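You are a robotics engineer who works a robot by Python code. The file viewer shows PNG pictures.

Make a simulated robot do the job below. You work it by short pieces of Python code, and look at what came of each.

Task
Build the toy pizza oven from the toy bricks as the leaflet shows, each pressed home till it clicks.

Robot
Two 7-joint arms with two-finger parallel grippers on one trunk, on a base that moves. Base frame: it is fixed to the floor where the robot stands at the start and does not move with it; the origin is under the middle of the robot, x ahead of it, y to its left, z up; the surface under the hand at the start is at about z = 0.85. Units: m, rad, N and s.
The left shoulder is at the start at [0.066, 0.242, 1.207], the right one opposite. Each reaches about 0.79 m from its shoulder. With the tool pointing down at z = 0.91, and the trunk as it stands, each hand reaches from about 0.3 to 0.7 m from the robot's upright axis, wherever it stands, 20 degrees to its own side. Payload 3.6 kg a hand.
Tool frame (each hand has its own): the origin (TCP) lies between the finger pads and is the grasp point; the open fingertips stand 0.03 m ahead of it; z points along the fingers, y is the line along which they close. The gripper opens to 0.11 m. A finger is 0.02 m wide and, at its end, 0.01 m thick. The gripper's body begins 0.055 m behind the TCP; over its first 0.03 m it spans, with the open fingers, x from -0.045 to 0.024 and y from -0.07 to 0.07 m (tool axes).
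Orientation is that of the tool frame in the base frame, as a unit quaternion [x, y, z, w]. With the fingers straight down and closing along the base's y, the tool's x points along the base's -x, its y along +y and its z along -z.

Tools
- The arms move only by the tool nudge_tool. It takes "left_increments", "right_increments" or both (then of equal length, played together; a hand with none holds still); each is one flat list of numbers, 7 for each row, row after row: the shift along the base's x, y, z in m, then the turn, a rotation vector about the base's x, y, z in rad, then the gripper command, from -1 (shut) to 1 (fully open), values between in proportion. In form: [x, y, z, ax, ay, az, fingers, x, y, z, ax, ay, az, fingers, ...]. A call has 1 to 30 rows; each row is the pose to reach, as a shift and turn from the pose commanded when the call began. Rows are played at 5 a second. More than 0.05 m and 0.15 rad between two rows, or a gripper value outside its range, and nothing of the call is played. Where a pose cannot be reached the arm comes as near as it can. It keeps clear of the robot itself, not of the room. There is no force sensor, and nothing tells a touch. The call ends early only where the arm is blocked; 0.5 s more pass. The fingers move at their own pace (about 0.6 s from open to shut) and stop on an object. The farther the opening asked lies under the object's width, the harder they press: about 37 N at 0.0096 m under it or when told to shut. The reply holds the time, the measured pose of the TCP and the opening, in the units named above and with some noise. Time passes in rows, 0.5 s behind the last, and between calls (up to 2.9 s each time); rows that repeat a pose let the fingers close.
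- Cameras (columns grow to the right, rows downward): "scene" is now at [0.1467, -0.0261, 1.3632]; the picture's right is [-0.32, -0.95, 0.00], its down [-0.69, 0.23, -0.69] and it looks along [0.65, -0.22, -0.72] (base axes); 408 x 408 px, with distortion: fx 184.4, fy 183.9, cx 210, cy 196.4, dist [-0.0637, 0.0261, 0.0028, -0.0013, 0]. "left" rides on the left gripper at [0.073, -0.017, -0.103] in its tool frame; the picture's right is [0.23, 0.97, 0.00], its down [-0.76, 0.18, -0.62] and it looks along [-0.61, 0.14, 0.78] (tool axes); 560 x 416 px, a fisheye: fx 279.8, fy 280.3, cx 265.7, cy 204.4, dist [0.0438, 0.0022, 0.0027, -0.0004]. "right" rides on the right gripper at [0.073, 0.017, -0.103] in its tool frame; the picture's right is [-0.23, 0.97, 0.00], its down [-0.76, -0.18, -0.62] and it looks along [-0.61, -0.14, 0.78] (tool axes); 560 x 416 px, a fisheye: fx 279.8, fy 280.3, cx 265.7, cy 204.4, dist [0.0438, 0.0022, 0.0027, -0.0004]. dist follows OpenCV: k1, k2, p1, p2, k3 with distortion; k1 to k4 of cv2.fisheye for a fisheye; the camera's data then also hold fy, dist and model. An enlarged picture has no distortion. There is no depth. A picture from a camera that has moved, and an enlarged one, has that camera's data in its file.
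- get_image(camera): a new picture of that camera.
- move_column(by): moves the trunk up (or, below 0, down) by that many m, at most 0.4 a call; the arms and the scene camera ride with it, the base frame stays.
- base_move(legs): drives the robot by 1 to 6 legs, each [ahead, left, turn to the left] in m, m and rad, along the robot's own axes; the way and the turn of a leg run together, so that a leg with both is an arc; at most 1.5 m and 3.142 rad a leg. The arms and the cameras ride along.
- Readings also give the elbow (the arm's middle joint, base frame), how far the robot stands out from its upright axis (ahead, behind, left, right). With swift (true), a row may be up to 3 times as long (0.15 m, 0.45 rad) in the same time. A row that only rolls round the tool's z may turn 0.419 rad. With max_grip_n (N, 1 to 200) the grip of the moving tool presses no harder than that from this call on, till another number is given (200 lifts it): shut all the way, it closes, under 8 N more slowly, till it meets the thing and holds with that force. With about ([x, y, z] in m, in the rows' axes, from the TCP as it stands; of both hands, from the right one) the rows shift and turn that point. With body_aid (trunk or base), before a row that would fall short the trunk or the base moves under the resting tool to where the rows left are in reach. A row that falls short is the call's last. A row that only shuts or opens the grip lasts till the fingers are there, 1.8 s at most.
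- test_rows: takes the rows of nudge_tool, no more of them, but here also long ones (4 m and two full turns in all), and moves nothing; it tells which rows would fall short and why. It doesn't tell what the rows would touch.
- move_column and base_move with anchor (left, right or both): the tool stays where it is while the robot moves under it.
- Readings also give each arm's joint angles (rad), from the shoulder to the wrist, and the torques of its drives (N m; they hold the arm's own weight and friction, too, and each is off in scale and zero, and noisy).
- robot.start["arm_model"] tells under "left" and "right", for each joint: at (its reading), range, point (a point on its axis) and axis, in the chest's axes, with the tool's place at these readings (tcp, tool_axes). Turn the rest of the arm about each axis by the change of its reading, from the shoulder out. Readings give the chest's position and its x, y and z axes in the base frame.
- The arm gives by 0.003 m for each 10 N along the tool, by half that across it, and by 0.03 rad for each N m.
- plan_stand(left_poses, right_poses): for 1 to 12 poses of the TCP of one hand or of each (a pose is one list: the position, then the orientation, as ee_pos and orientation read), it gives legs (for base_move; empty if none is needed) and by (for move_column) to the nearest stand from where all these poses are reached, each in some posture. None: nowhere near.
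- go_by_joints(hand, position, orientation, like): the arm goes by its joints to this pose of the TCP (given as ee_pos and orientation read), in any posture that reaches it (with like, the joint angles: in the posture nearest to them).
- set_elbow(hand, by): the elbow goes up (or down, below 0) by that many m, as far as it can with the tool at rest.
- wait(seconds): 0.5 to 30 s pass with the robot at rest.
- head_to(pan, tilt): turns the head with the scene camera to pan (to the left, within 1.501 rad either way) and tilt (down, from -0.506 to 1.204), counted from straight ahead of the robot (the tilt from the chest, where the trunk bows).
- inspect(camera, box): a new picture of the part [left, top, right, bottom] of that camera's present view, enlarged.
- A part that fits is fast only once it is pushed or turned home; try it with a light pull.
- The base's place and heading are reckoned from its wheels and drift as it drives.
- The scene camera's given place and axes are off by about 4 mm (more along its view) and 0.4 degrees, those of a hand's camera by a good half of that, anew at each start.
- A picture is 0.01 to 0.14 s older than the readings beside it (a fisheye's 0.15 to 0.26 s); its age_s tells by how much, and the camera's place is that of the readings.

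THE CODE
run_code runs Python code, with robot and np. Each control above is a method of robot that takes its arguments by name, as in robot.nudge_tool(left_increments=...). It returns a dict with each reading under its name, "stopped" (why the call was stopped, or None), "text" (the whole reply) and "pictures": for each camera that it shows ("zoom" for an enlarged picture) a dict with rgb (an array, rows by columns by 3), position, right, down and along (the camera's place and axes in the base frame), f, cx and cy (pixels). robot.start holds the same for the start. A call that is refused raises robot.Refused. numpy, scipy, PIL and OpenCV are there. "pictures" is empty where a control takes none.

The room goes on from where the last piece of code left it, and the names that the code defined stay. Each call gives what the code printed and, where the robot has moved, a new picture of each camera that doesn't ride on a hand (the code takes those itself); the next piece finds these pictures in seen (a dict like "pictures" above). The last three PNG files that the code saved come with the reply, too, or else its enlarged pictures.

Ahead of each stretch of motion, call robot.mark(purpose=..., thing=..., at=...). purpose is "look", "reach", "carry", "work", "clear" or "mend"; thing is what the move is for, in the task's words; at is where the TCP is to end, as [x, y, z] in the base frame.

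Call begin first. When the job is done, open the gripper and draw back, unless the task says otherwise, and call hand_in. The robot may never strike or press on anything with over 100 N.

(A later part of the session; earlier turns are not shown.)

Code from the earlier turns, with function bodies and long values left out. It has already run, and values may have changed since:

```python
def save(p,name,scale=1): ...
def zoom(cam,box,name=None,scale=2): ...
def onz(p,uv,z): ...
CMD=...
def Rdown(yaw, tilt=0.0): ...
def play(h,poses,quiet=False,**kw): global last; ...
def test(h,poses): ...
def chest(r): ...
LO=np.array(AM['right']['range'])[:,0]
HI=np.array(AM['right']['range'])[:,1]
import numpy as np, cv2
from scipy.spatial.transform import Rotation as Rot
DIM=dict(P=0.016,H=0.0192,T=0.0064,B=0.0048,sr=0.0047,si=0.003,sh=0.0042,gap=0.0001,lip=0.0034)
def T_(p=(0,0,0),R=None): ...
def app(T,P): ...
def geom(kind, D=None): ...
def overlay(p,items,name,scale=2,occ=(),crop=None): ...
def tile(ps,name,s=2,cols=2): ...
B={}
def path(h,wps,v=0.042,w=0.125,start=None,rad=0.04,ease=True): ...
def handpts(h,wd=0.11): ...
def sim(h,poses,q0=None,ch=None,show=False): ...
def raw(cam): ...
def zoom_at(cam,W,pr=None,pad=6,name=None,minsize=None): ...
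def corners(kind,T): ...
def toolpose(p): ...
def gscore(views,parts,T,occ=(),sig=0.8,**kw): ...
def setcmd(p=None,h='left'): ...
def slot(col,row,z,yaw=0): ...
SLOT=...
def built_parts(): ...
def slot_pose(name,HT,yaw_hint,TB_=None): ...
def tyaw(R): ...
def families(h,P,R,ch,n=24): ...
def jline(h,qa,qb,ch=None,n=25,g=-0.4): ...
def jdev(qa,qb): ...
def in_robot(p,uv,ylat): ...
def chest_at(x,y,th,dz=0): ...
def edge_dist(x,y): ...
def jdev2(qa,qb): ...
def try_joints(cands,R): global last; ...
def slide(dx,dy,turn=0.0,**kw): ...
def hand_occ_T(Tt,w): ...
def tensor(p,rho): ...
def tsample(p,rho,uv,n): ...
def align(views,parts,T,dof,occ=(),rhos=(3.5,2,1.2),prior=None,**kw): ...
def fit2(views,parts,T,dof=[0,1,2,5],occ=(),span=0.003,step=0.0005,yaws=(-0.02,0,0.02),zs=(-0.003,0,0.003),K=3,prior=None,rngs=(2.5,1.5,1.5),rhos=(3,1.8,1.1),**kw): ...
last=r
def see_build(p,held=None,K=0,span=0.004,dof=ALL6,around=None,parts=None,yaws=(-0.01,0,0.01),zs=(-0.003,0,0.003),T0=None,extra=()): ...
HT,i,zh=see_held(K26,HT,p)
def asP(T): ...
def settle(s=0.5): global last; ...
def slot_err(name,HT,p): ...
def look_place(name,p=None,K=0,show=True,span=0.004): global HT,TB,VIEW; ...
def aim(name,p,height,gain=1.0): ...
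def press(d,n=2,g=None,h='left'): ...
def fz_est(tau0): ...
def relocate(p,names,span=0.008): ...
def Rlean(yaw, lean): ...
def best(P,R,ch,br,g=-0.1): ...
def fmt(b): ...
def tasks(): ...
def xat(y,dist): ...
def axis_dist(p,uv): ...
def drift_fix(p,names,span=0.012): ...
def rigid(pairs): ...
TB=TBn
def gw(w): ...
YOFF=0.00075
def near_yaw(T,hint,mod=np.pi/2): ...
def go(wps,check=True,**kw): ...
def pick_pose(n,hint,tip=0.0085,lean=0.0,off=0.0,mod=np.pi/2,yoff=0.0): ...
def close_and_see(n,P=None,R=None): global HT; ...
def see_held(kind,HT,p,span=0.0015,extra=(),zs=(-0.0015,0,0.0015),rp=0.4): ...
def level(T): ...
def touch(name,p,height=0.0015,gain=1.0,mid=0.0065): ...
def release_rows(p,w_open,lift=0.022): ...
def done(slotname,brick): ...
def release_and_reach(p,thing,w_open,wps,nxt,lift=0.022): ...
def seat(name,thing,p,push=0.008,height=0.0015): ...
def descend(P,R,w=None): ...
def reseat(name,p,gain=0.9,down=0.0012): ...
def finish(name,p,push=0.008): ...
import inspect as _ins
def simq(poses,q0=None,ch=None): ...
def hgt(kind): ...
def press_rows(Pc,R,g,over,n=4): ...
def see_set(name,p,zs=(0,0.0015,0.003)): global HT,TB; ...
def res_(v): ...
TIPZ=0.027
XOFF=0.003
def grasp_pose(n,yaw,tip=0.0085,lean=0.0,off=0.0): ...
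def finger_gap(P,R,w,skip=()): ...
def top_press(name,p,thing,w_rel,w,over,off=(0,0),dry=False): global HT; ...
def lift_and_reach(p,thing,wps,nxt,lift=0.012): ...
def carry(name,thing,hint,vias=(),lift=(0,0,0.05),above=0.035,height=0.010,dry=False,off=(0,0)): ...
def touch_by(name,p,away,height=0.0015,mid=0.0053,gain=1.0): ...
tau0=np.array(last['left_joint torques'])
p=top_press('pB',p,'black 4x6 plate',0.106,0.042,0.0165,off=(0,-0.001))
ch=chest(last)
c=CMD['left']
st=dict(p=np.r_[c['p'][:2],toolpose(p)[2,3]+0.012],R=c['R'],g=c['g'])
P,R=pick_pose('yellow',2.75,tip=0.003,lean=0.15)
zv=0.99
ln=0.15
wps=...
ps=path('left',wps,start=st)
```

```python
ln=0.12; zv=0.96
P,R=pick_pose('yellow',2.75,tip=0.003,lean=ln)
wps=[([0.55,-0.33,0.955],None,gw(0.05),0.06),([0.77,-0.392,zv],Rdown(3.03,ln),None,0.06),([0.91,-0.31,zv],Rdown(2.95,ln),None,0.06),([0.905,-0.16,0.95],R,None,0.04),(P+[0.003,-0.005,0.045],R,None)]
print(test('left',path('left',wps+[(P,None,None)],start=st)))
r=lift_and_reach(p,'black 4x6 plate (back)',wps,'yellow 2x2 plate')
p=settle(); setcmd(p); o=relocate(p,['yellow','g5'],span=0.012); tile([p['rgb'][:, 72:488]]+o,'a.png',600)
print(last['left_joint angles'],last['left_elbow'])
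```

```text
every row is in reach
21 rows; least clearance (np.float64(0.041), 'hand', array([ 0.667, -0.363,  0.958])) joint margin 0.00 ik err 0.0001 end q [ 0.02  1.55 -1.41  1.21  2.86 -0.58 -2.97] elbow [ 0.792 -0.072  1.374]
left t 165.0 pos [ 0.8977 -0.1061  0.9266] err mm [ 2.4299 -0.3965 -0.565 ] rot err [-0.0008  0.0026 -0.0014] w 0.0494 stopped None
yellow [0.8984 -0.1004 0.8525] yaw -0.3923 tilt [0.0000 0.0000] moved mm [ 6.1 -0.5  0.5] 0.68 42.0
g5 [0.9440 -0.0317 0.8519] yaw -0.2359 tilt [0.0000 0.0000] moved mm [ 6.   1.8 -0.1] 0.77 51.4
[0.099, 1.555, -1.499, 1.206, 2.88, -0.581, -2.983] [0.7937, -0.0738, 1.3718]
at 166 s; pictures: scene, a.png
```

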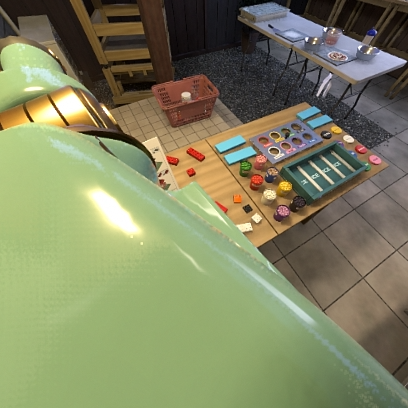

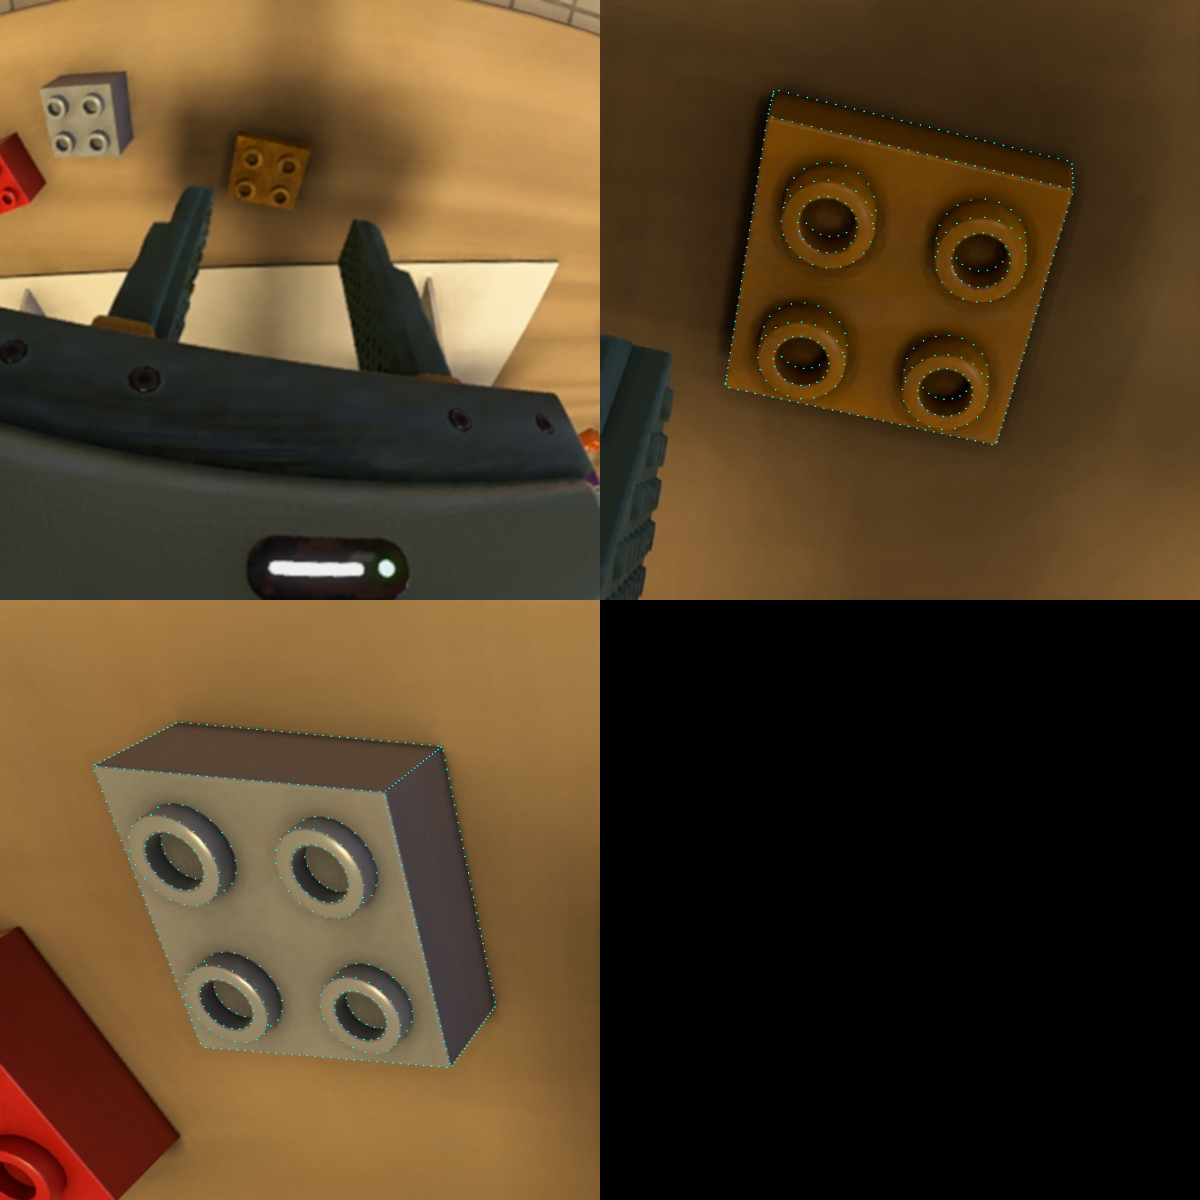

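```python
for n in ('redA','redB'):
    k,T=B[n]; B[n]=(k,T_((0.006,0.002,0))@T)
try: o=relocate(p,['redA'],span=0.008)
except Exception as e: print(e)
P,R=pick_pose('yellow',2.75,tip=0.0028,lean=0.12); print(P)
robot.mark(purpose='reach',thing='yellow 2x2 plate',at=list(map(float,P)))
r=descend(P,R)
p=raw('left'); Tt=toolpose(p); k,T=B['yellow']
H_,i,zh=see_held(k,np.linalg.inv(Tt)@T,p,span=0.003); print((H_[:3,3]*1000).round(2),H_[:3,2],H_[:3,0],i)
def tip_h(H): return (np.linalg.inv(H)@np.array([XOFF,-YOFF,TIPZ,1]))[:3]*1000
print('tip in brick frame',tip_h(H_).round(2), last['left_joint angles'])
tile([overlay(zh,[(k,Tt@H_)],None)]+o,'b.png',600)
```

```text
redA [0.9267 0.0467 0.8519] yaw 1.6520 tilt [0.0000 0.0000] moved mm [ 0.1  0.9 -0.1] 0.83 48.5
[ 0.8984 -0.1012  0.8824]
4 rows; least clearance (np.float64(0.041), 'hand', array([ 0.898, -0.101,  0.882])) joint margin 0.00 ik err 0.0001 end q [-0.05  1.4  -1.32  1.02  2.86 -0.61 -2.99] elbow [ 0.786 -0.07   1.325]
left t 167.4 pos [ 0.8976 -0.0995  0.8839] err mm [-0.7631  1.6897  1.4598] rot err [0.0015 0.0042 0.0011] w 0.0494 stopped None
[ 2.83 -0.13 29.53] [-0.1243  0.0038 -0.9922] [ 0.9922  0.0018 -0.1243] {'n': 234, 'of': 289, 'inl': 0.6, 'med': 0.34, 'score': 38.2, 'd_mm': 0.4}
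tip in brick frame [0.48 0.63 2.49] [-0.209, 1.393, -1.122, 1.023, 2.787, -0.634, -2.951]
at 167 s; pictures: scene, b.png
```

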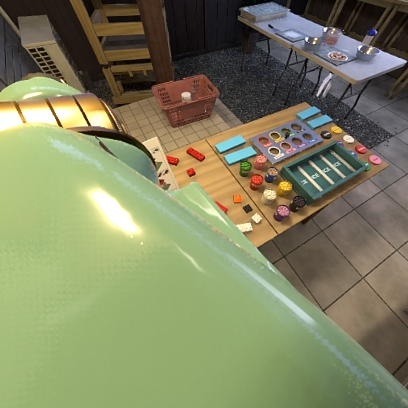

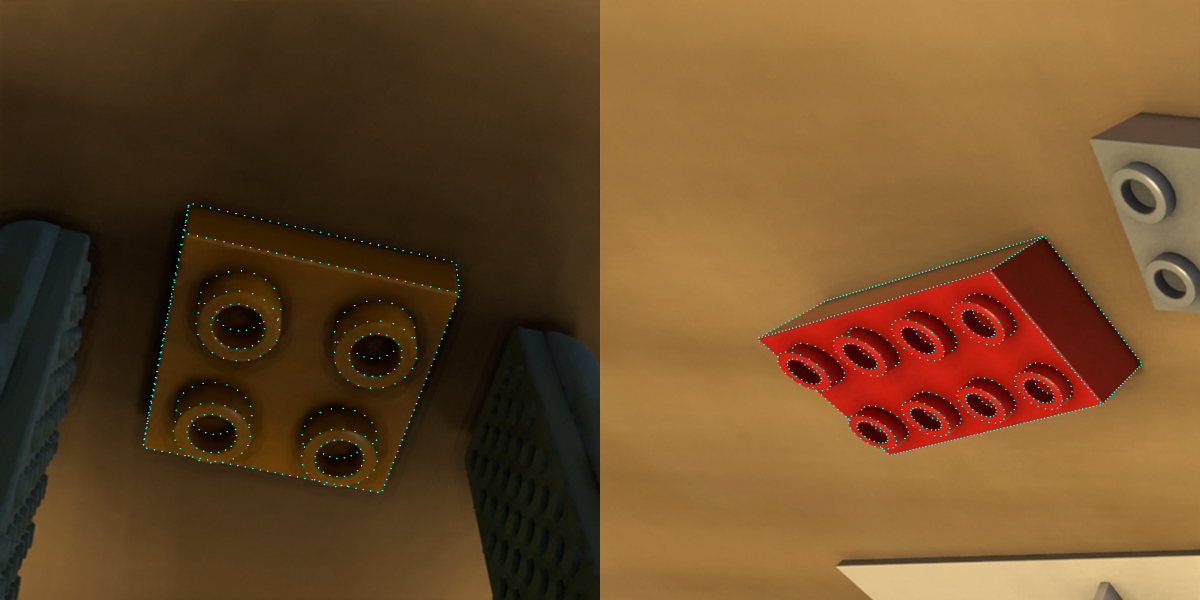

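```python
B['yellow']=(k,Tt@H_)
p=close_and_see('yellow'); print(tip_h(HT).round(2))
VB=[([0.91,-0.31,0.96],Rdown(2.95,0.12)),([0.77,-0.392,0.96],Rdown(3.03,0.12)),([0.55,-0.34,0.96],Rdown(2.98,0.12))]
carry('yellow','yellow 2x2 plate',2.95,vias=VB,lift=(0.006,-0.01,0.05),above=0.025,height=0.010,dry=True)
```

```text
left t 168.3 pos [ 0.8984 -0.0999  0.884 ] err mm [0.0369 1.2897 1.5598] rot err [-0.0003  0.0045  0.0032] w 0.0308 stopped None
held at [ 3.36 -0.8  30.03] {'n': 190, 'of': 246, 'inl': 0.54, 'med': 0.36, 'score': 34.2, 'd_mm': 0.42} z axis [-0.1217  0.0023 -0.9926] x axis [ 0.9926 -0.0015 -0.1217]
[ 0.01 -0.04  3.05]
[ 0.901 -0.106  0.906] [-0.23  1.47 -1.12  1.11  2.8  -0.62 -2.94] 0.0 elbow [ 0.79 -0.07  1.35] 0.056 hand
[ 0.905 -0.13   0.935] [-0.19  1.56 -1.12  1.18  2.75 -0.65 -2.82] 0.0 elbow [ 0.79 -0.07  1.37] 0.074 hand
[ 0.906 -0.17   0.941] [-0.1   1.53 -1.05  1.15  2.57 -0.76 -2.58] 0.0001 elbow [ 0.79 -0.08  1.37] 0.083 hand
[ 0.907 -0.209  0.946] [ 0.01  1.48 -0.99  1.09  2.43 -0.89 -2.38] 0.0001 elbow [ 0.79 -0.08  1.35] 0.092 hand
[ 0.908 -0.249  0.952] [ 0.14  1.4  -0.94  1.    2.31 -1.04 -2.21] 0.0001 elbow [ 0.79 -0.09  1.33] 0.099 fore
[ 0.905 -0.289  0.957] [ 0.29  1.32 -0.92  0.92  2.21 -1.18 -2.08] 0.0001 elbow [ 0.78 -0.11  1.32] 0.096 fore
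[ 0.884 -0.322  0.96 ] [ 0.38  1.28 -0.93  0.94  2.12 -1.23 -1.93] 0.0 elbow [ 0.77 -0.12  1.31] 0.086 fore
[ 0.851 -0.344  0.96 ] [ 0.42  1.28 -0.95  1.06  2.04 -1.22 -1.76] 0.0001 elbow [ 0.77 -0.13  1.31] 0.064 hand
[ 0.817 -0.365  0.96 ] [ 0.47  1.26 -0.97  1.16  1.96 -1.22 -1.6 ] 0.0 elbow [ 0.77 -0.13  1.31] 0.049 hand
[ 0.78 -0.38  0.96] [ 0.5   1.24 -1.    1.25  1.89 -1.23 -1.44] 0.0 elbow [ 0.77 -0.14  1.3 ] 0.046 hand
[ 0.74  -0.384  0.96 ] [ 0.51  1.24 -1.02  1.39  1.81 -1.21 -1.29] 0.0 elbow [ 0.77 -0.14  1.3 ] 0.051 hand
[ 0.701 -0.376  0.96 ] [ 0.5   1.25 -1.05  1.53  1.72 -1.2  -1.14] 0.0 elbow [ 0.77 -0.14  1.3 ] 0.048 hand
[ 0.662 -0.366  0.96 ] [ 0.5   1.24 -1.07  1.66  1.64 -1.2  -0.99] 0.0 elbow [ 0.77 -0.14  1.3 ] 0.045 hand
[ 0.623 -0.357  0.96 ] [ 0.49  1.21 -1.1   1.77  1.55 -1.22 -0.83] 0.0 elbow [ 0.77 -0.14  1.29] 0.059 hand
[ 0.584 -0.347  0.96 ] [ 0.5   1.17 -1.12  1.86  1.47 -1.26 -0.69] 0.0 elbow [ 0.76 -0.15  1.28] 0.074 elb
[ 0.549 -0.328  0.959] [ 0.48  1.14 -1.15  1.96  1.39 -1.3  -0.54] 0.0 elbow [ 0.75 -0.15  1.27] 0.074 elb
[ 0.522 -0.298  0.957] [ 0.44  1.13 -1.18  2.06  1.29 -1.32 -0.41] 0.0 elbow [ 0.75 -0.14  1.27] 0.076 elb
[ 0.5   -0.265  0.955] [ 0.38  1.12 -1.22  2.16  1.18 -1.34 -0.29] 0.0 elbow [ 0.75 -0.13  1.26] 0.079 elb
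[ 0.478 -0.231  0.953] [ 0.32  1.09 -1.25  2.23  1.07 -1.38 -0.16] 0.0 elbow [ 0.75 -0.13  1.25] 0.078 elb
[ 0.456 -0.198  0.951] [ 0.26  1.05 -1.29  2.29  0.96 -1.44 -0.05] 0.0 elbow [ 0.74 -0.12  1.23] 0.072 up
[ 0.435 -0.167  0.94 ] [ 0.19  0.99 -1.34  2.3   0.84 -1.48  0.03] 0.0 elbow [ 0.73 -0.11  1.21] 0.062 up
[ 0.435 -0.167  0.928] [ 0.18  0.97 -1.34  2.26  0.82 -1.45  0.01] 0.0 elbow [ 0.72 -0.11  1.21] 0.061 up
[ 0.435 -0.167  0.924] [ 0.18  0.96 -1.35  2.24  0.81 -1.44  0.  ] 0.0 elbow [ 0.72 -0.11  1.21] 0.06 up
23 rows; least clearance (np.float64(0.045), 'hand', array([ 0.662, -0.366,  0.96 ])) joint margin 0.06 ik err 0.0001 end q [ 0.18  0.96 -1.35  2.24  0.81 -1.44  0.  ] elbow [ 0.723 -0.105  1.209]
NOT PLAYED: every row is in reach
at 168 s; pictures: scene, b.png
```

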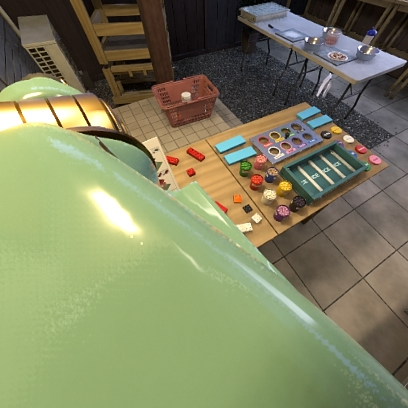

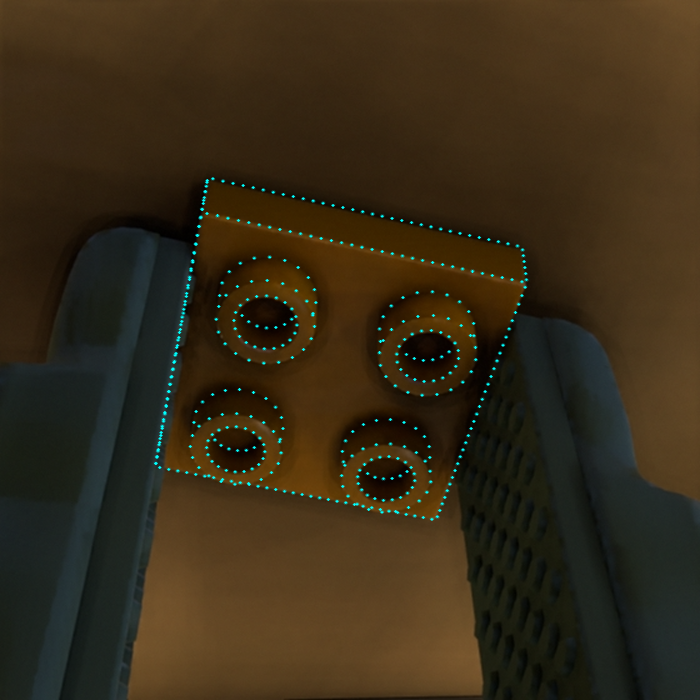

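```python
r=carry('yellow','yellow 2x2 plate',2.95,vias=VB,lift=(0.006,-0.01,0.05),above=0.025,height=0.010)
if r is not None and not r['stopped']: p,Tg=look_place('yellow',K=2); print(last['left_joint angles'],last['left_elbow'])
```

```text
23 rows; least clearance (np.float64(0.045), 'hand', array([ 0.662, -0.366,  0.96 ])) joint margin 0.06 ik err 0.0001 end q [ 0.18  0.96 -1.35  2.24  0.81 -1.44  0.  ] elbow [ 0.723 -0.105  1.209]
left t 173.4 pos [ 0.4354 -0.165   0.9247] err mm [0.3147 1.9967 0.8971] rot err [ 0.0028  0.0022 -0.0013] w 0.0308 stopped None
held [ 3.054  -0.757  30.5168] 0.65 37.2 | build [0.4793 -0.1913 0.8525] yaw -1.7617 tilt [0.0034 -0.0029] 0.8 33.9
ERR mm [-1.38 -2.18 10.19] mrad [-0.1 -2.  -1.3] tool [ 0.4337 -0.1657  0.9253] cmd [ 0.4351 -0.167   0.9238]
[0.051, 0.949, -1.203, 2.251, 0.817, -1.475, -0.061] [0.7195, -0.0886, 1.2044]
at 174 s; pictures: scene, a.png
```

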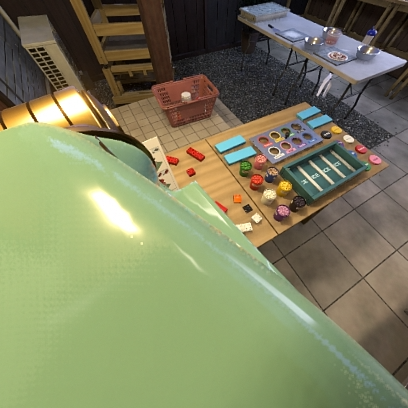

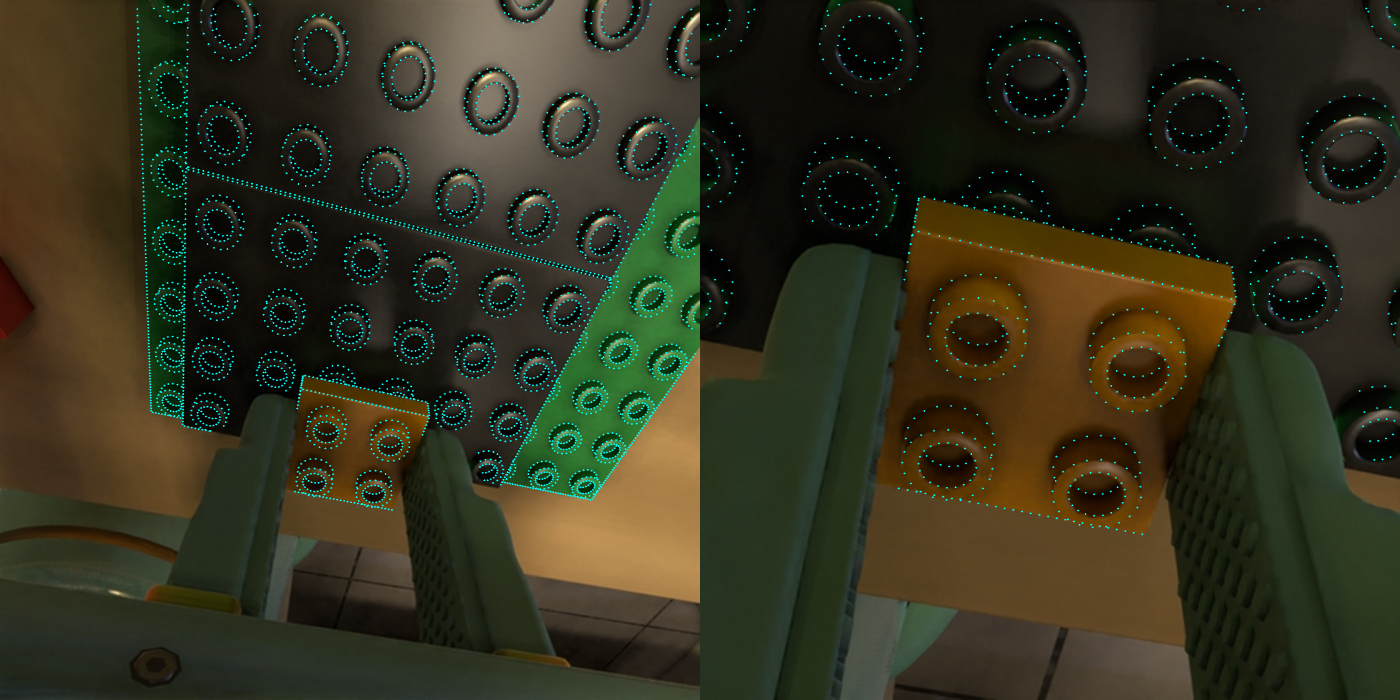

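```python
robot.mark(purpose='work',thing='yellow 2x2 plate',at=list(map(float,Tg[:3,3])))
tau0=np.array(last['left_joint torques'])
touch('yellow',p); p,Tg=look_place('yellow'); print(fz_est(tau0),tip_h(HT))
```

```text
left t 175.1 pos [ 0.4359 -0.1678  0.9179] err mm [-1.0754  0.9926  2.7902] rot err [-0.0013  0.0009 -0.0024] w 0.0308 stopped None
held [ 3.0784 -0.7694 30.4699] 0.61 36.2 | build [0.4782 -0.1922 0.8514] yaw -1.7626 tilt [0.0023 -0.0014] 0.82 34.8
ERR mm [-0.03  0.09  3.43] mrad [0.7 0.2 1.5] tool [ 0.4347 -0.1683  0.9175] cmd [ 0.437  -0.1688  0.9151]
5.7 [ 0.3544 -0.003   3.4527]
at 176 s; pictures: scene, a.png
```

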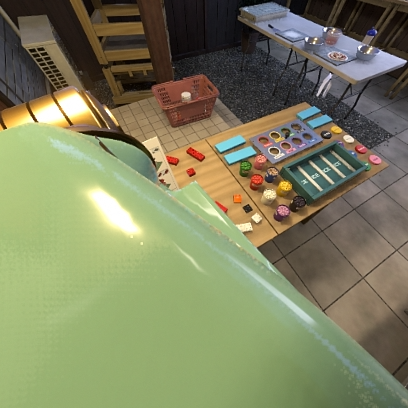

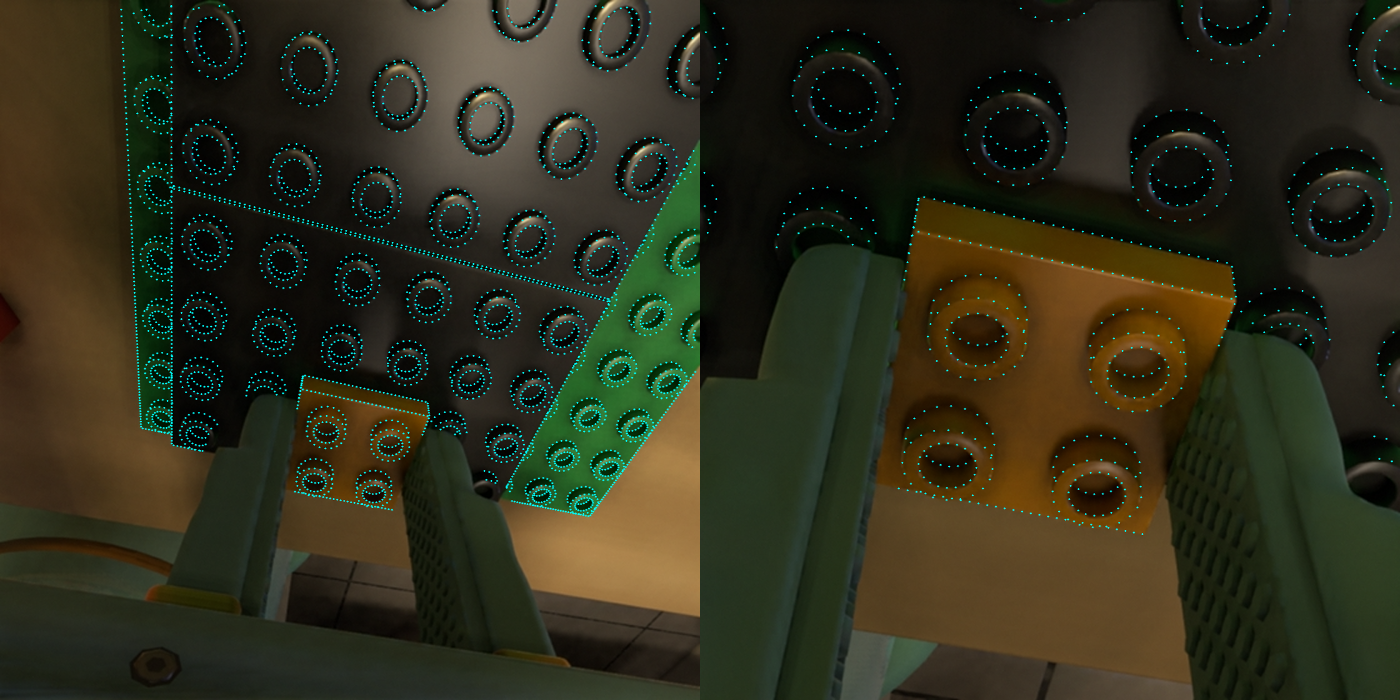

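```python
def top_press(name,p,thing,w_rel,w,over,off=(0,0),dry=False,upright=False,clear=0.005):
    """let go of the part that sits in the mouths, put the fingertips on its studs and press"""
    global HT
    kind=SLOT[name][0]; c=CMD['left']; Tt=toolpose(p); Th=Tt@HT; bias=c['p']-Tt[:3,3]; bias[2]=0
    R0=c['R']; R=Rdown(tyaw(R0)) if upright else R0; M=R.as_matrix()
    Pc=Th[:3,3]+TB[:3,:3]@np.r_[off,0]+[0,0,hgt(kind)+0.004]-TIPZ*M[:,2]+YOFF*M[:,1]-XOFF*M[:,0]+0.5*bias
    P=c['p'].copy(); P[2]=Tt[2,3]+0.0003; up=np.r_[P[:2],Pc[2]+clear]; g0,g1=gw(w_rel),gw(w)
    Rm=Rot.from_rotvec((R*R0.inv()).as_rotvec()*0.5)*R0
    ps=[(P,R0,-1),(P,R0,g0),(P,R0,g0),((P+up)/2,R0,g0),(up,Rm,g0),(Pc+[0,0,clear],R,g0),(Pc+[0,0,clear],R,g1),(Pc+[0,0,0.004],R,g1),(Pc+[0,0,0.003],R,g1)]+press_rows(Pc,R,g1,over,3 if over<0.012 else 4)
    sim('left',ps); t=test('left',ps)
    if 'every row' not in t or dry: print('NOT PLAYED',t,Pc); return None
    robot.mark(purpose='work',thing=thing,at=list(map(float,Pc-[0,0,0.003]))); play('left',ps)
    p=settle(); return see_set(name,p)
p=top_press('yellow',p,'yellow 2x2 plate',0.042,0.010,0.009,upright=True); print('F',fz_est(tau0),tip_h(HT))
```

```text
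13 rows; least clearance (np.float64(0.06), 'up', array([ 0.437, -0.169,  0.929])) joint margin 0.25 ik err 0.0001 end q [ 0.06  0.86 -1.23  2.2   0.8  -1.67  0.05] elbow [ 0.699 -0.085  1.183]
left t 179.3 pos [ 0.4307 -0.1662  0.9213] err mm [-1.4948  1.6871  6.0283] rot err [ 0.0004  0.004  -0.0021] w 0.0091 stopped None
held [ 3.0997 -0.9897 36.7709] 0.72 39.3 | build [0.4781 -0.1916 0.8524] yaw -1.7623 tilt [0.0033 -0.0053] 0.81 35.7
ERR mm [-0.12  0.06  0.72] mrad [-6.9  0.7 -2.2] tool [ 0.4307 -0.1671  0.9218] cmd [ 0.4322 -0.1679  0.9153]
F 13.8 [ 0.1827 -0.1415  9.7716]
at 180 s; pictures: scene, a.png
```

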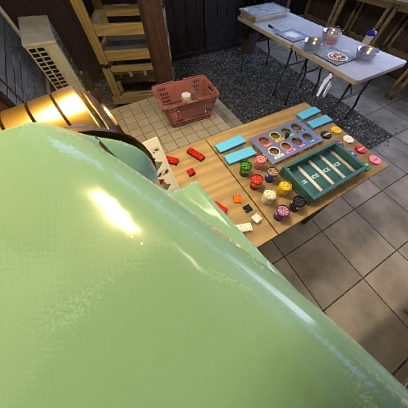

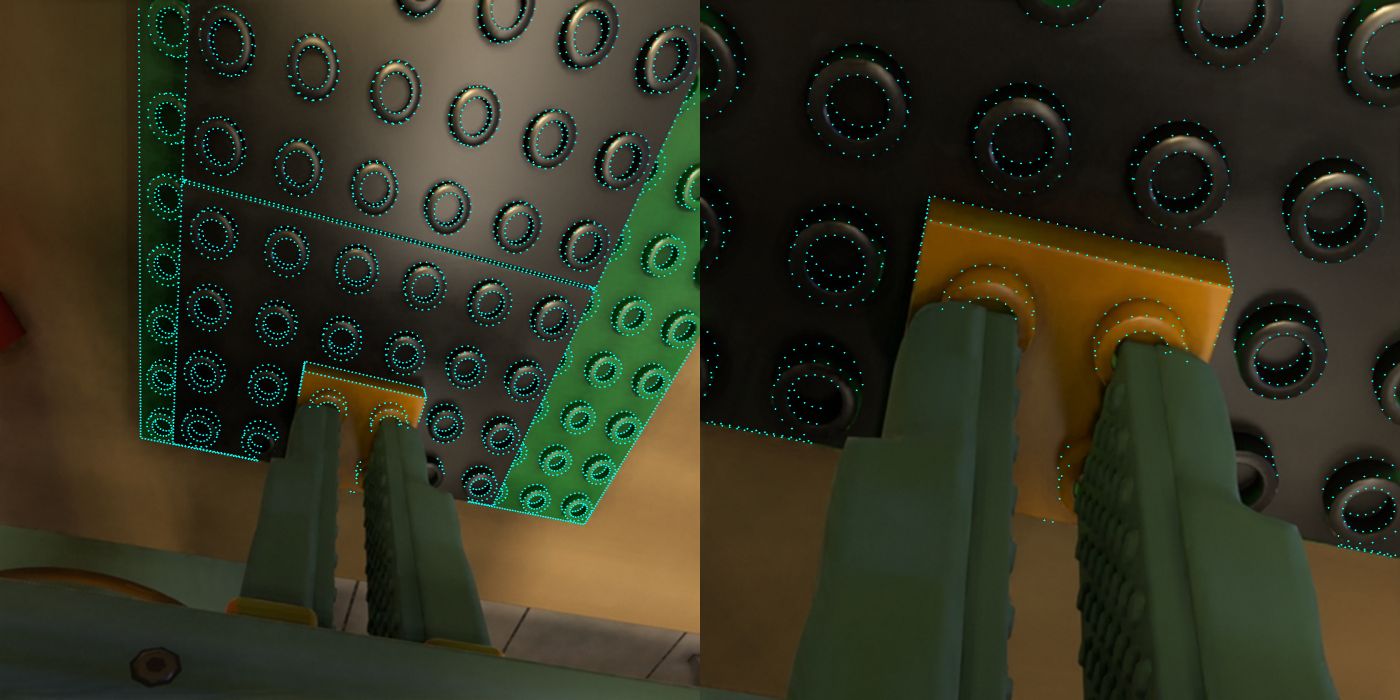

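```python
done('yellow','yellow')
zs1=zoom('scene',[215,150,315,250]); save(zs1,'a.png',2)
zl=zoom('left',[400,150,560,330]); save(zl,'b.png',1.5)
print(zs1['rgb'].shape, zl['rgb'].shape)
print(geom((2,2,'s'))[2], DIM)
```

```text
(408, 408, 3) (560, 560, 3)
[[-0.008   0.008   0.0192]
 [ 0.008   0.008   0.0192]] {'P': 0.016, 'H': 0.0192, 'T': 0.0064, 'B': 0.0064, 'sr': 0.00468, 'si': 0.003, 'sh': 0.004, 'gap': 0.00025, 'lip': 0.0034, 'hd': 0.0035}
at 180 s; pictures: a.png, b.png
```

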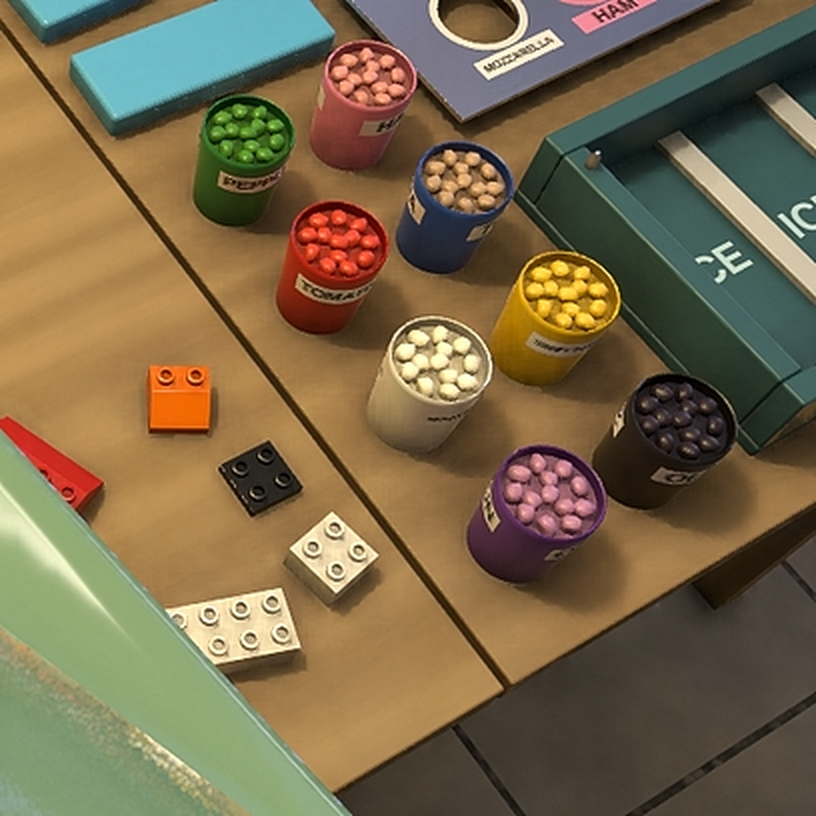

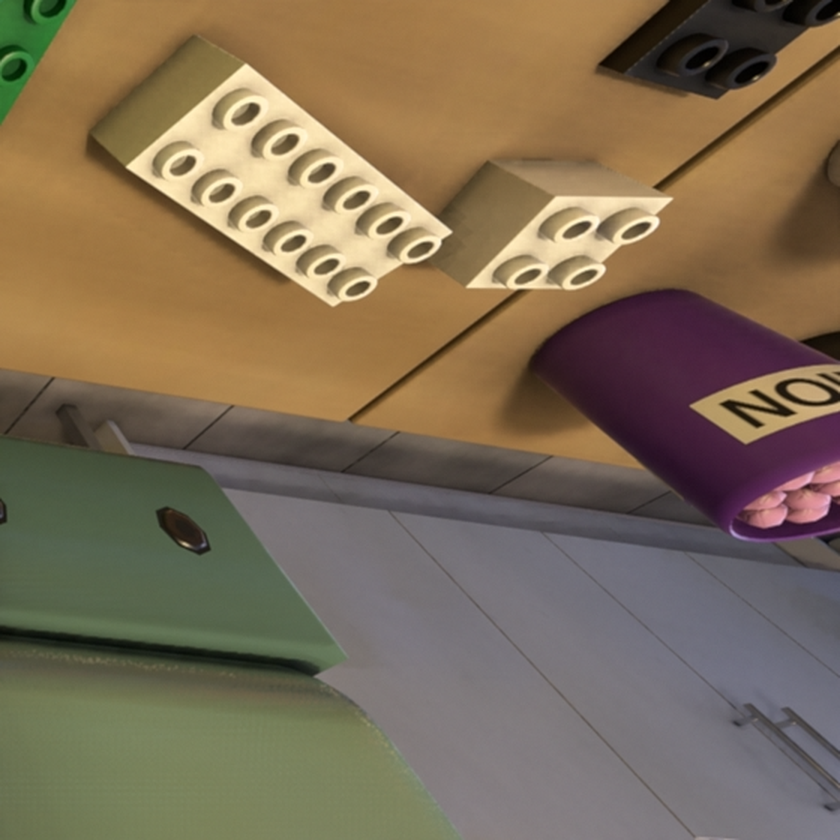

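```python
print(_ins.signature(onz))
tops={'green':(247,133),'red':(339,240),'white':(441,360),'purple':(553,492)}
bots={'green':(232,190),'red':(319,293),'white':(413,410),'purple':(517,538)}
CUPS=[]
for n in tops:
    b=onz(zs1,np.array([bots[n]])/2.0,0.852)[0]
    best_=min(((np.linalg.norm(onz(zs1,np.array([tops[n]])/2.0,z)[0][:2]-b[:2]),z) for z in np.arange(0.88,0.97,0.002)))
    t=onz(zs1,np.array([tops[n]])/2.0,best_[1])[0]; e=onz(zs1,(np.array([tops[n]])+[50,0])/2.0,best_[1])[0]
    print(n,b.round(3),t.round(3),round(np.linalg.norm(e-t),3)); CUPS.append(t)
print(onz(zs1,np.array([[180,405],[262,480],[330,565]])/2.0,0.856).round(3))
def cup_clear(P,R,w):
    H=app(T_(P,R),handpts('left',w)); return min(np.linalg.norm(np.maximum(np.c_[np.linalg.norm(H[:,:2]-c_[:2],axis=1)-0.03,H[:,2]-c_[2]-0.004],0),axis=1).min() for c_ in CUPS)
k,T=B['orange']; B['orange']=(k,T_((0.003,0.002,0))@T)
P,R=pick_pose('orange',2.45,tip=0.0075); print(P,tyaw(R),cup_clear(P,R,0.048),finger_gap(P,R,0.048,['orange']))
```

```text
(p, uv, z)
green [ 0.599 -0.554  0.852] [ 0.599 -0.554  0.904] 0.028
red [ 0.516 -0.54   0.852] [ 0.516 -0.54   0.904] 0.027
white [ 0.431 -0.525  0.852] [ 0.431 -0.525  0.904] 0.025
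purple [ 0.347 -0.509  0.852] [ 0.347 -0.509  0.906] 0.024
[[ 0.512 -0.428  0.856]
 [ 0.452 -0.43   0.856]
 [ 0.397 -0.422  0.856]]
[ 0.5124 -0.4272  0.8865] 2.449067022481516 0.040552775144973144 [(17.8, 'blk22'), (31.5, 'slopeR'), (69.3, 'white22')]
at 180 s; pictures: none, as the robot has not moved
```

```python
c=CMD['left']['p']
r=lift_and_reach(p,'yellow 2x2 plate',[([c[0]+0.01,c[1]-0.05,0.945],None,gw(0.03),0.03),(P+[0,0,0.048],R,gw(0.048))],'orange 2x2 slope')
p=settle(); setcmd(p); o=relocate(p,['orange','blk22','slopeR']); tile([p['rgb'][:, 72:488]]+o,'a.png',600)
print(last['left_joint angles'],last['left_elbow'])
```

```text
10 rows; least clearance (np.float64(0.06), 'up', array([ 0.432, -0.168,  0.934])) joint margin 0.24 ik err 0.0000 end q [ 0.59  0.78 -1.07  1.59  1.36 -1.58 -1.06] elbow [ 0.68  -0.209  1.213]
left t 182.8 pos [ 0.5121 -0.4252  0.936 ] err mm [-0.3369  1.9904  1.5   ] rot err [-0.    -0.     0.001] w 0.0471 stopped None
orange [0.5148 -0.4299 0.8533] yaw -2.2702 tilt [-0.0000 -0.0000] moved mm [-0.4 -1.4  1.3] 0.61 38.5
blk22 [0.4549 -0.4338 0.8524] yaw -1.7593 tilt [-0.0000 -0.0000] moved mm [1.4 0.7 0.4] 0.75 43.8
slopeR [0.5323 -0.3443 0.8533] yaw 0.2279 tilt [0.0000 0.0000] moved mm [ 2.9  2.3 -0.3] 0.61 36.6
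[0.592, 0.782, -1.073, 1.604, 1.363, -1.58, -1.045] [0.6785, -0.2092, 1.2142]
at 183 s; pictures: scene, a.png
```

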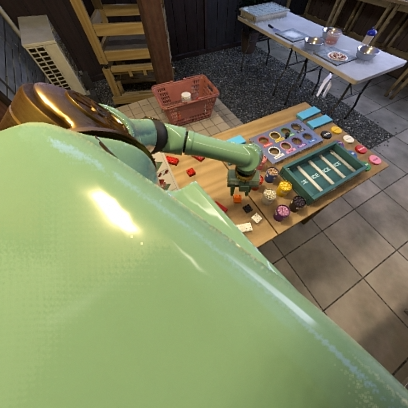

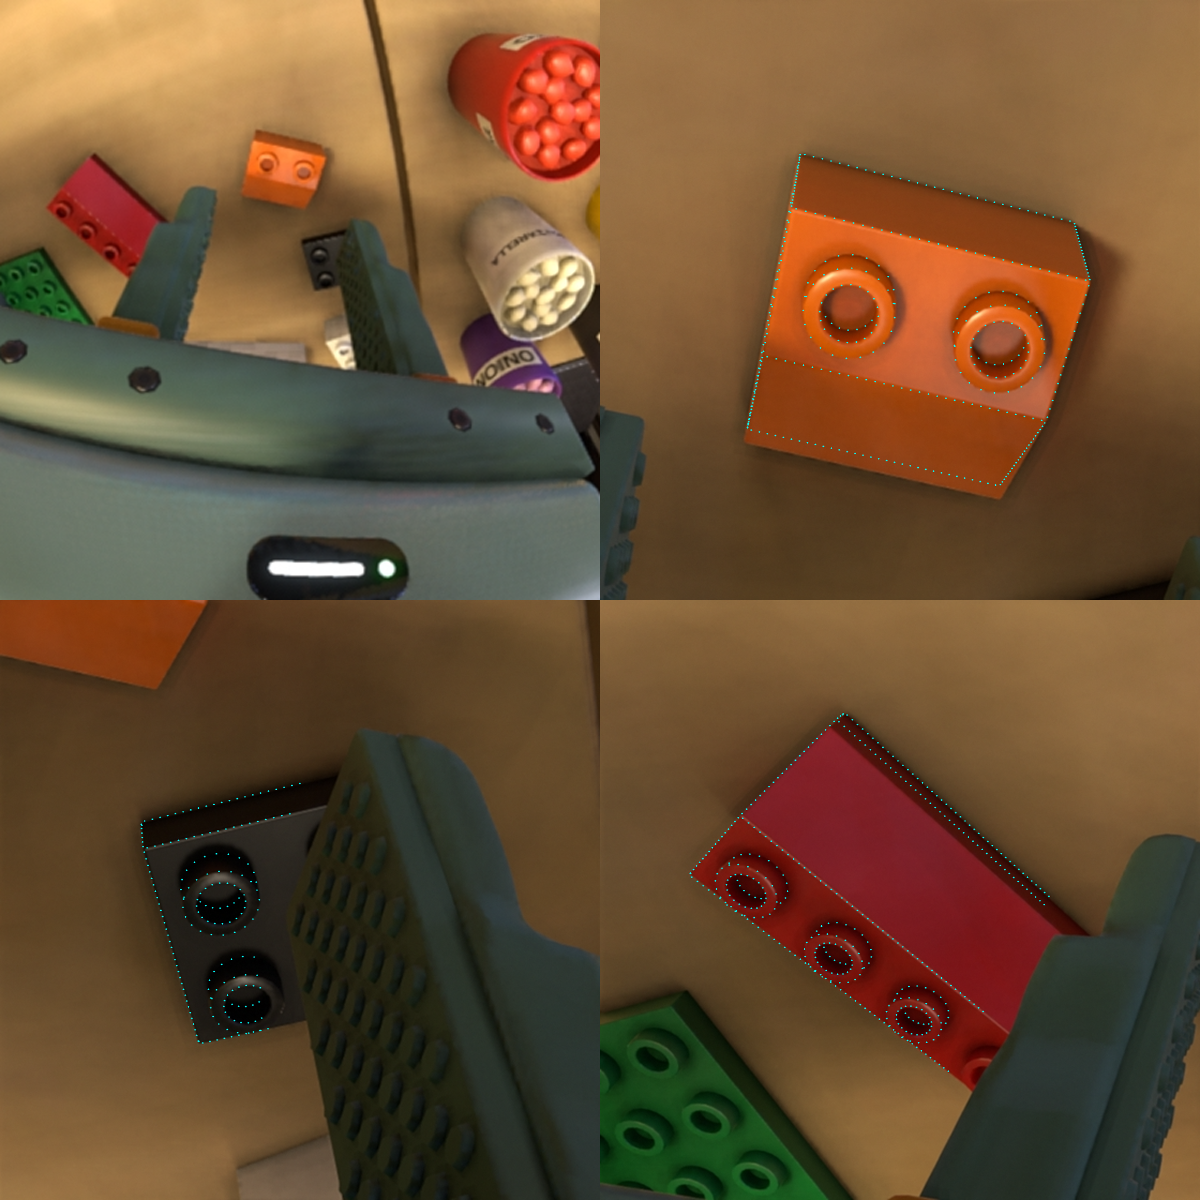

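```python
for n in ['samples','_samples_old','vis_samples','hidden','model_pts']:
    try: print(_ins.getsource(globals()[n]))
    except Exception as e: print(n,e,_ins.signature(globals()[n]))
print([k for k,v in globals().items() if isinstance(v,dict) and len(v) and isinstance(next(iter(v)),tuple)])
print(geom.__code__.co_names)
```

```text
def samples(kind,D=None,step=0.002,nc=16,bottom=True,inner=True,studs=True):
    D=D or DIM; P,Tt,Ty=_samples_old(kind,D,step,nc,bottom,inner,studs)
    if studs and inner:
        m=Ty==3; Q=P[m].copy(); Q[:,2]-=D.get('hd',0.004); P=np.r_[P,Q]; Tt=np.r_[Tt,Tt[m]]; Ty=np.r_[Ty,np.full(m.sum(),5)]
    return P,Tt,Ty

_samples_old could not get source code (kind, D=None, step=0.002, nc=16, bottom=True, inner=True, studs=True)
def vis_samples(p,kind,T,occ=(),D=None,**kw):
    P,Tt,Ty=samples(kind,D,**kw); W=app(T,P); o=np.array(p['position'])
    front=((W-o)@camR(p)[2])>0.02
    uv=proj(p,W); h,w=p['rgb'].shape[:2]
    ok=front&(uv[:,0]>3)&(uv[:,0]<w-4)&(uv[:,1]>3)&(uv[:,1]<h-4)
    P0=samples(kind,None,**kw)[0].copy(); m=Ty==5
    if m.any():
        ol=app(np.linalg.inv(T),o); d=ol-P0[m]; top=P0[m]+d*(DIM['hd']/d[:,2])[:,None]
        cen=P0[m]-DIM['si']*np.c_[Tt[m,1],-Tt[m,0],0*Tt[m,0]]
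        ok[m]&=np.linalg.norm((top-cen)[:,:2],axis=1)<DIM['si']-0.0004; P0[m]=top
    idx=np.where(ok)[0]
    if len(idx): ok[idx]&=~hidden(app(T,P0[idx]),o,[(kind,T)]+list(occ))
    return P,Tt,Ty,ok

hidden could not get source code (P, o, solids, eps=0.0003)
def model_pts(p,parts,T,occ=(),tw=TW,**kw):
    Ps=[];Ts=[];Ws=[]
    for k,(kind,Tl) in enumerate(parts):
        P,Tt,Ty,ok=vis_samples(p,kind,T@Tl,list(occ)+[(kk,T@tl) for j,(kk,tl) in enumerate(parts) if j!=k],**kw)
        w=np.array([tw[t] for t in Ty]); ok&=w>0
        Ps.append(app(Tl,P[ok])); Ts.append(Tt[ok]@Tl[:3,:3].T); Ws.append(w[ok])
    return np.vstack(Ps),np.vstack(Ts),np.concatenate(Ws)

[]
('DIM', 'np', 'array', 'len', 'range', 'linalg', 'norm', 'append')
at 183 s; pictures: none, as the robot has not moved
```

```python
oc=hand_occ_T(toolpose(p),last['left_gripper_width'])
zz={n:zoom_at('left',corners(*B[n]),p,pad=14) for n in ('orange','slopeR')}
for lip in (0.005,0.0056,0.006,0.0064,0.0068,0.0072,0.008):
    DIM['lip']=lip
    print(lip,[(n,)+(lambda r:(r[1]['inl'],r[1]['score'],r[1]['med'],(r[0][:3,3]*1000).round(1)))(fit2(zz[n],B[n][0],B[n][1],occ=oc,K=0)) for n in zz])
DIM['lip']=0.0064
tile(relocate(p,['orange','slopeR']),'a.png',700)
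```

```text
0.005 [('orange', 0.61, 39.3, 0.41, array([ 514.8, -429.9,  853.2])), ('slopeR', 0.58, 38.8, 0.31, array([ 531.8, -340.1,  848.1]))]
0.0056 [('orange', 0.62, 40.1, 0.36, array([ 514.9, -429.9,  853.2])), ('slopeR', 0.64, 41.6, 0.32, array([ 531.9, -341.4,  849.8]))]
0.006 [('orange', 0.59, 42.5, 0.38, array([ 515.2, -429.9,  854.2])), ('slopeR', 0.62, 44.1, 0.42, array([ 532. , -342.3,  850.8]))]
0.0064 [('orange', 0.62, 45.3, 0.39, array([ 515. , -429.9,  853.8])), ('slopeR', 0.66, 46.0, 0.51, array([ 532.2, -343.6,  852.5]))]
0.0068 [('orange', 0.64, 47.5, 0.43, array([ 514.9, -429.9,  853.5])), ('slopeR', 0.74, 46.6, 0.37, array([ 532.3, -344. ,  852.9]))]
0.0072 [('orange', 0.72, 48.5, 0.38, array([ 514.9, -429.8,  853.2])), ('slopeR', 0.66, 45.8, 0.43, array([ 532.4, -344.7,  853.6]))]
0.008 [('orange', 0.61, 45.6, 0.46, array([ 514.8, -429.8,  853. ])), ('slopeR', 0.58, 41.3, 0.31, array([ 532.6, -346.6,  856. ]))]
orange [0.5151 -0.4299 0.8540] yaw -2.2665 tilt [-0.0000 -0.0000] moved mm [ 0.3 -0.   0.8] 0.61 45.4
slopeR [0.5322 -0.3436 0.8525] yaw 0.2243 tilt [0.0000 0.0000] moved mm [-0.1  0.7 -0.7] 0.64 46.0
at 183 s; pictures: a.png
```

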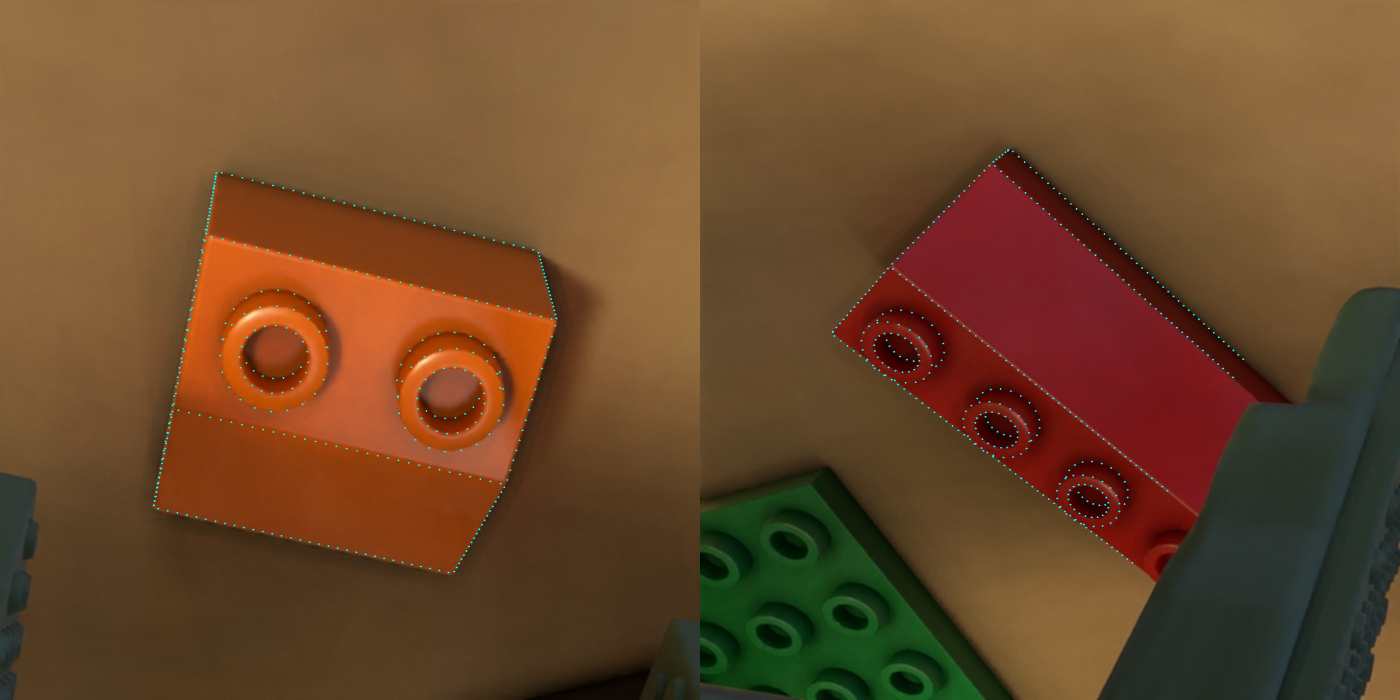

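```python
DIM['lip']=0.007; relocate(p,['orange','slopeR'])
P,R=pick_pose('orange',2.45,tip=0.0072,off=0.001); print(P,tyaw(R))
robot.mark(purpose='reach',thing='orange 2x2 slope',at=list(map(float,P)))
r=descend(P,R)
if r is not None and not r['stopped']:
    p=close_and_see('orange'); print(tip_h(HT))
    if 0.028<last['left_gripper_width']<0.033:
        r=carry('orange','orange 2x2 slope',2.95,vias=[([0.505,-0.30,0.955],)],lift=(0,0,0.055),above=0.025,height=0.010)
        if r is not None and not r['stopped']: p,Tg=look_place('orange',K=2); print(last['left_joint angles'],last['left_elbow'])
```

```text
orange [0.5150 -0.4299 0.8536] yaw -2.2726 tilt [-0.0000 -0.0000] moved mm [-0.2  0.  -0.5] 0.65 48.4
slopeR [0.5323 -0.3443 0.8532] yaw 0.2223 tilt [0.0000 0.0000] moved mm [ 0.1 -0.7  0.7] 0.63 46.1
[ 0.5129 -0.4292  0.8878] 2.439747347049903
4 rows; least clearance (np.float64(0.085), 'up', array([ 0.512, -0.428,  0.921])) joint margin 0.97 ik err 0.0000 end q [ 0.56  0.69 -1.08  1.41  1.27 -1.45 -1.18] elbow [ 0.66  -0.209  1.194]
left t 184.3 pos [ 0.5139 -0.428   0.8893] err mm [0.9569 1.1572 1.5088] rot err [ 0.0026  0.0012 -0.0049] w 0.0471 stopped None
left t 185.3 pos [ 0.514  -0.4279  0.8898] err mm [1.0569 1.2572 2.0088] rot err [ 0.0026  0.0012 -0.0049] w 0.0303 stopped None
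held at [ 2.63 -0.82 35.39] {'n': 170, 'of': 186, 'inl': 0.69, 'med': 0.38, 'score': 42.3, 'd_mm': 0.08} z axis [ 0.0014  0.0018 -1.    ] x axis [0.0053 1.     0.0018]
[0.0588 0.3528 8.3948]
10 rows; least clearance (np.float64(0.072), 'elb', array([ 0.494, -0.179,  0.93 ])) joint margin 0.20 ik err 0.0000 end q [ 0.08  1.07 -1.19  2.26  0.84 -1.49 -0.07] elbow [ 0.743 -0.087  1.234]
left t 187.8 pos [ 0.4957 -0.1771  0.9314] err mm [1.5861 2.0236 1.5734] rot err [ 0.0029  0.009  -0.0076] w 0.0303 stopped None
held [ 2.646  -0.8348 35.4042] 0.76 44.3 | build [0.4777 -0.1905 0.8524] yaw -1.7624 tilt [0.0057 -0.0002] 0.79 33.7
ERR mm [-0.91 -0.23 10.58] mrad [-6.4 -2.5 -5.8] tool [ 0.4938 -0.1775  0.9305] cmd [ 0.4941 -0.1791  0.9298]
[0.075, 1.086, -1.197, 2.267, 0.831, -1.471, -0.08] [0.7467, -0.0878, 1.2364]
at 188 s; pictures: scene, b.png, a.png
```

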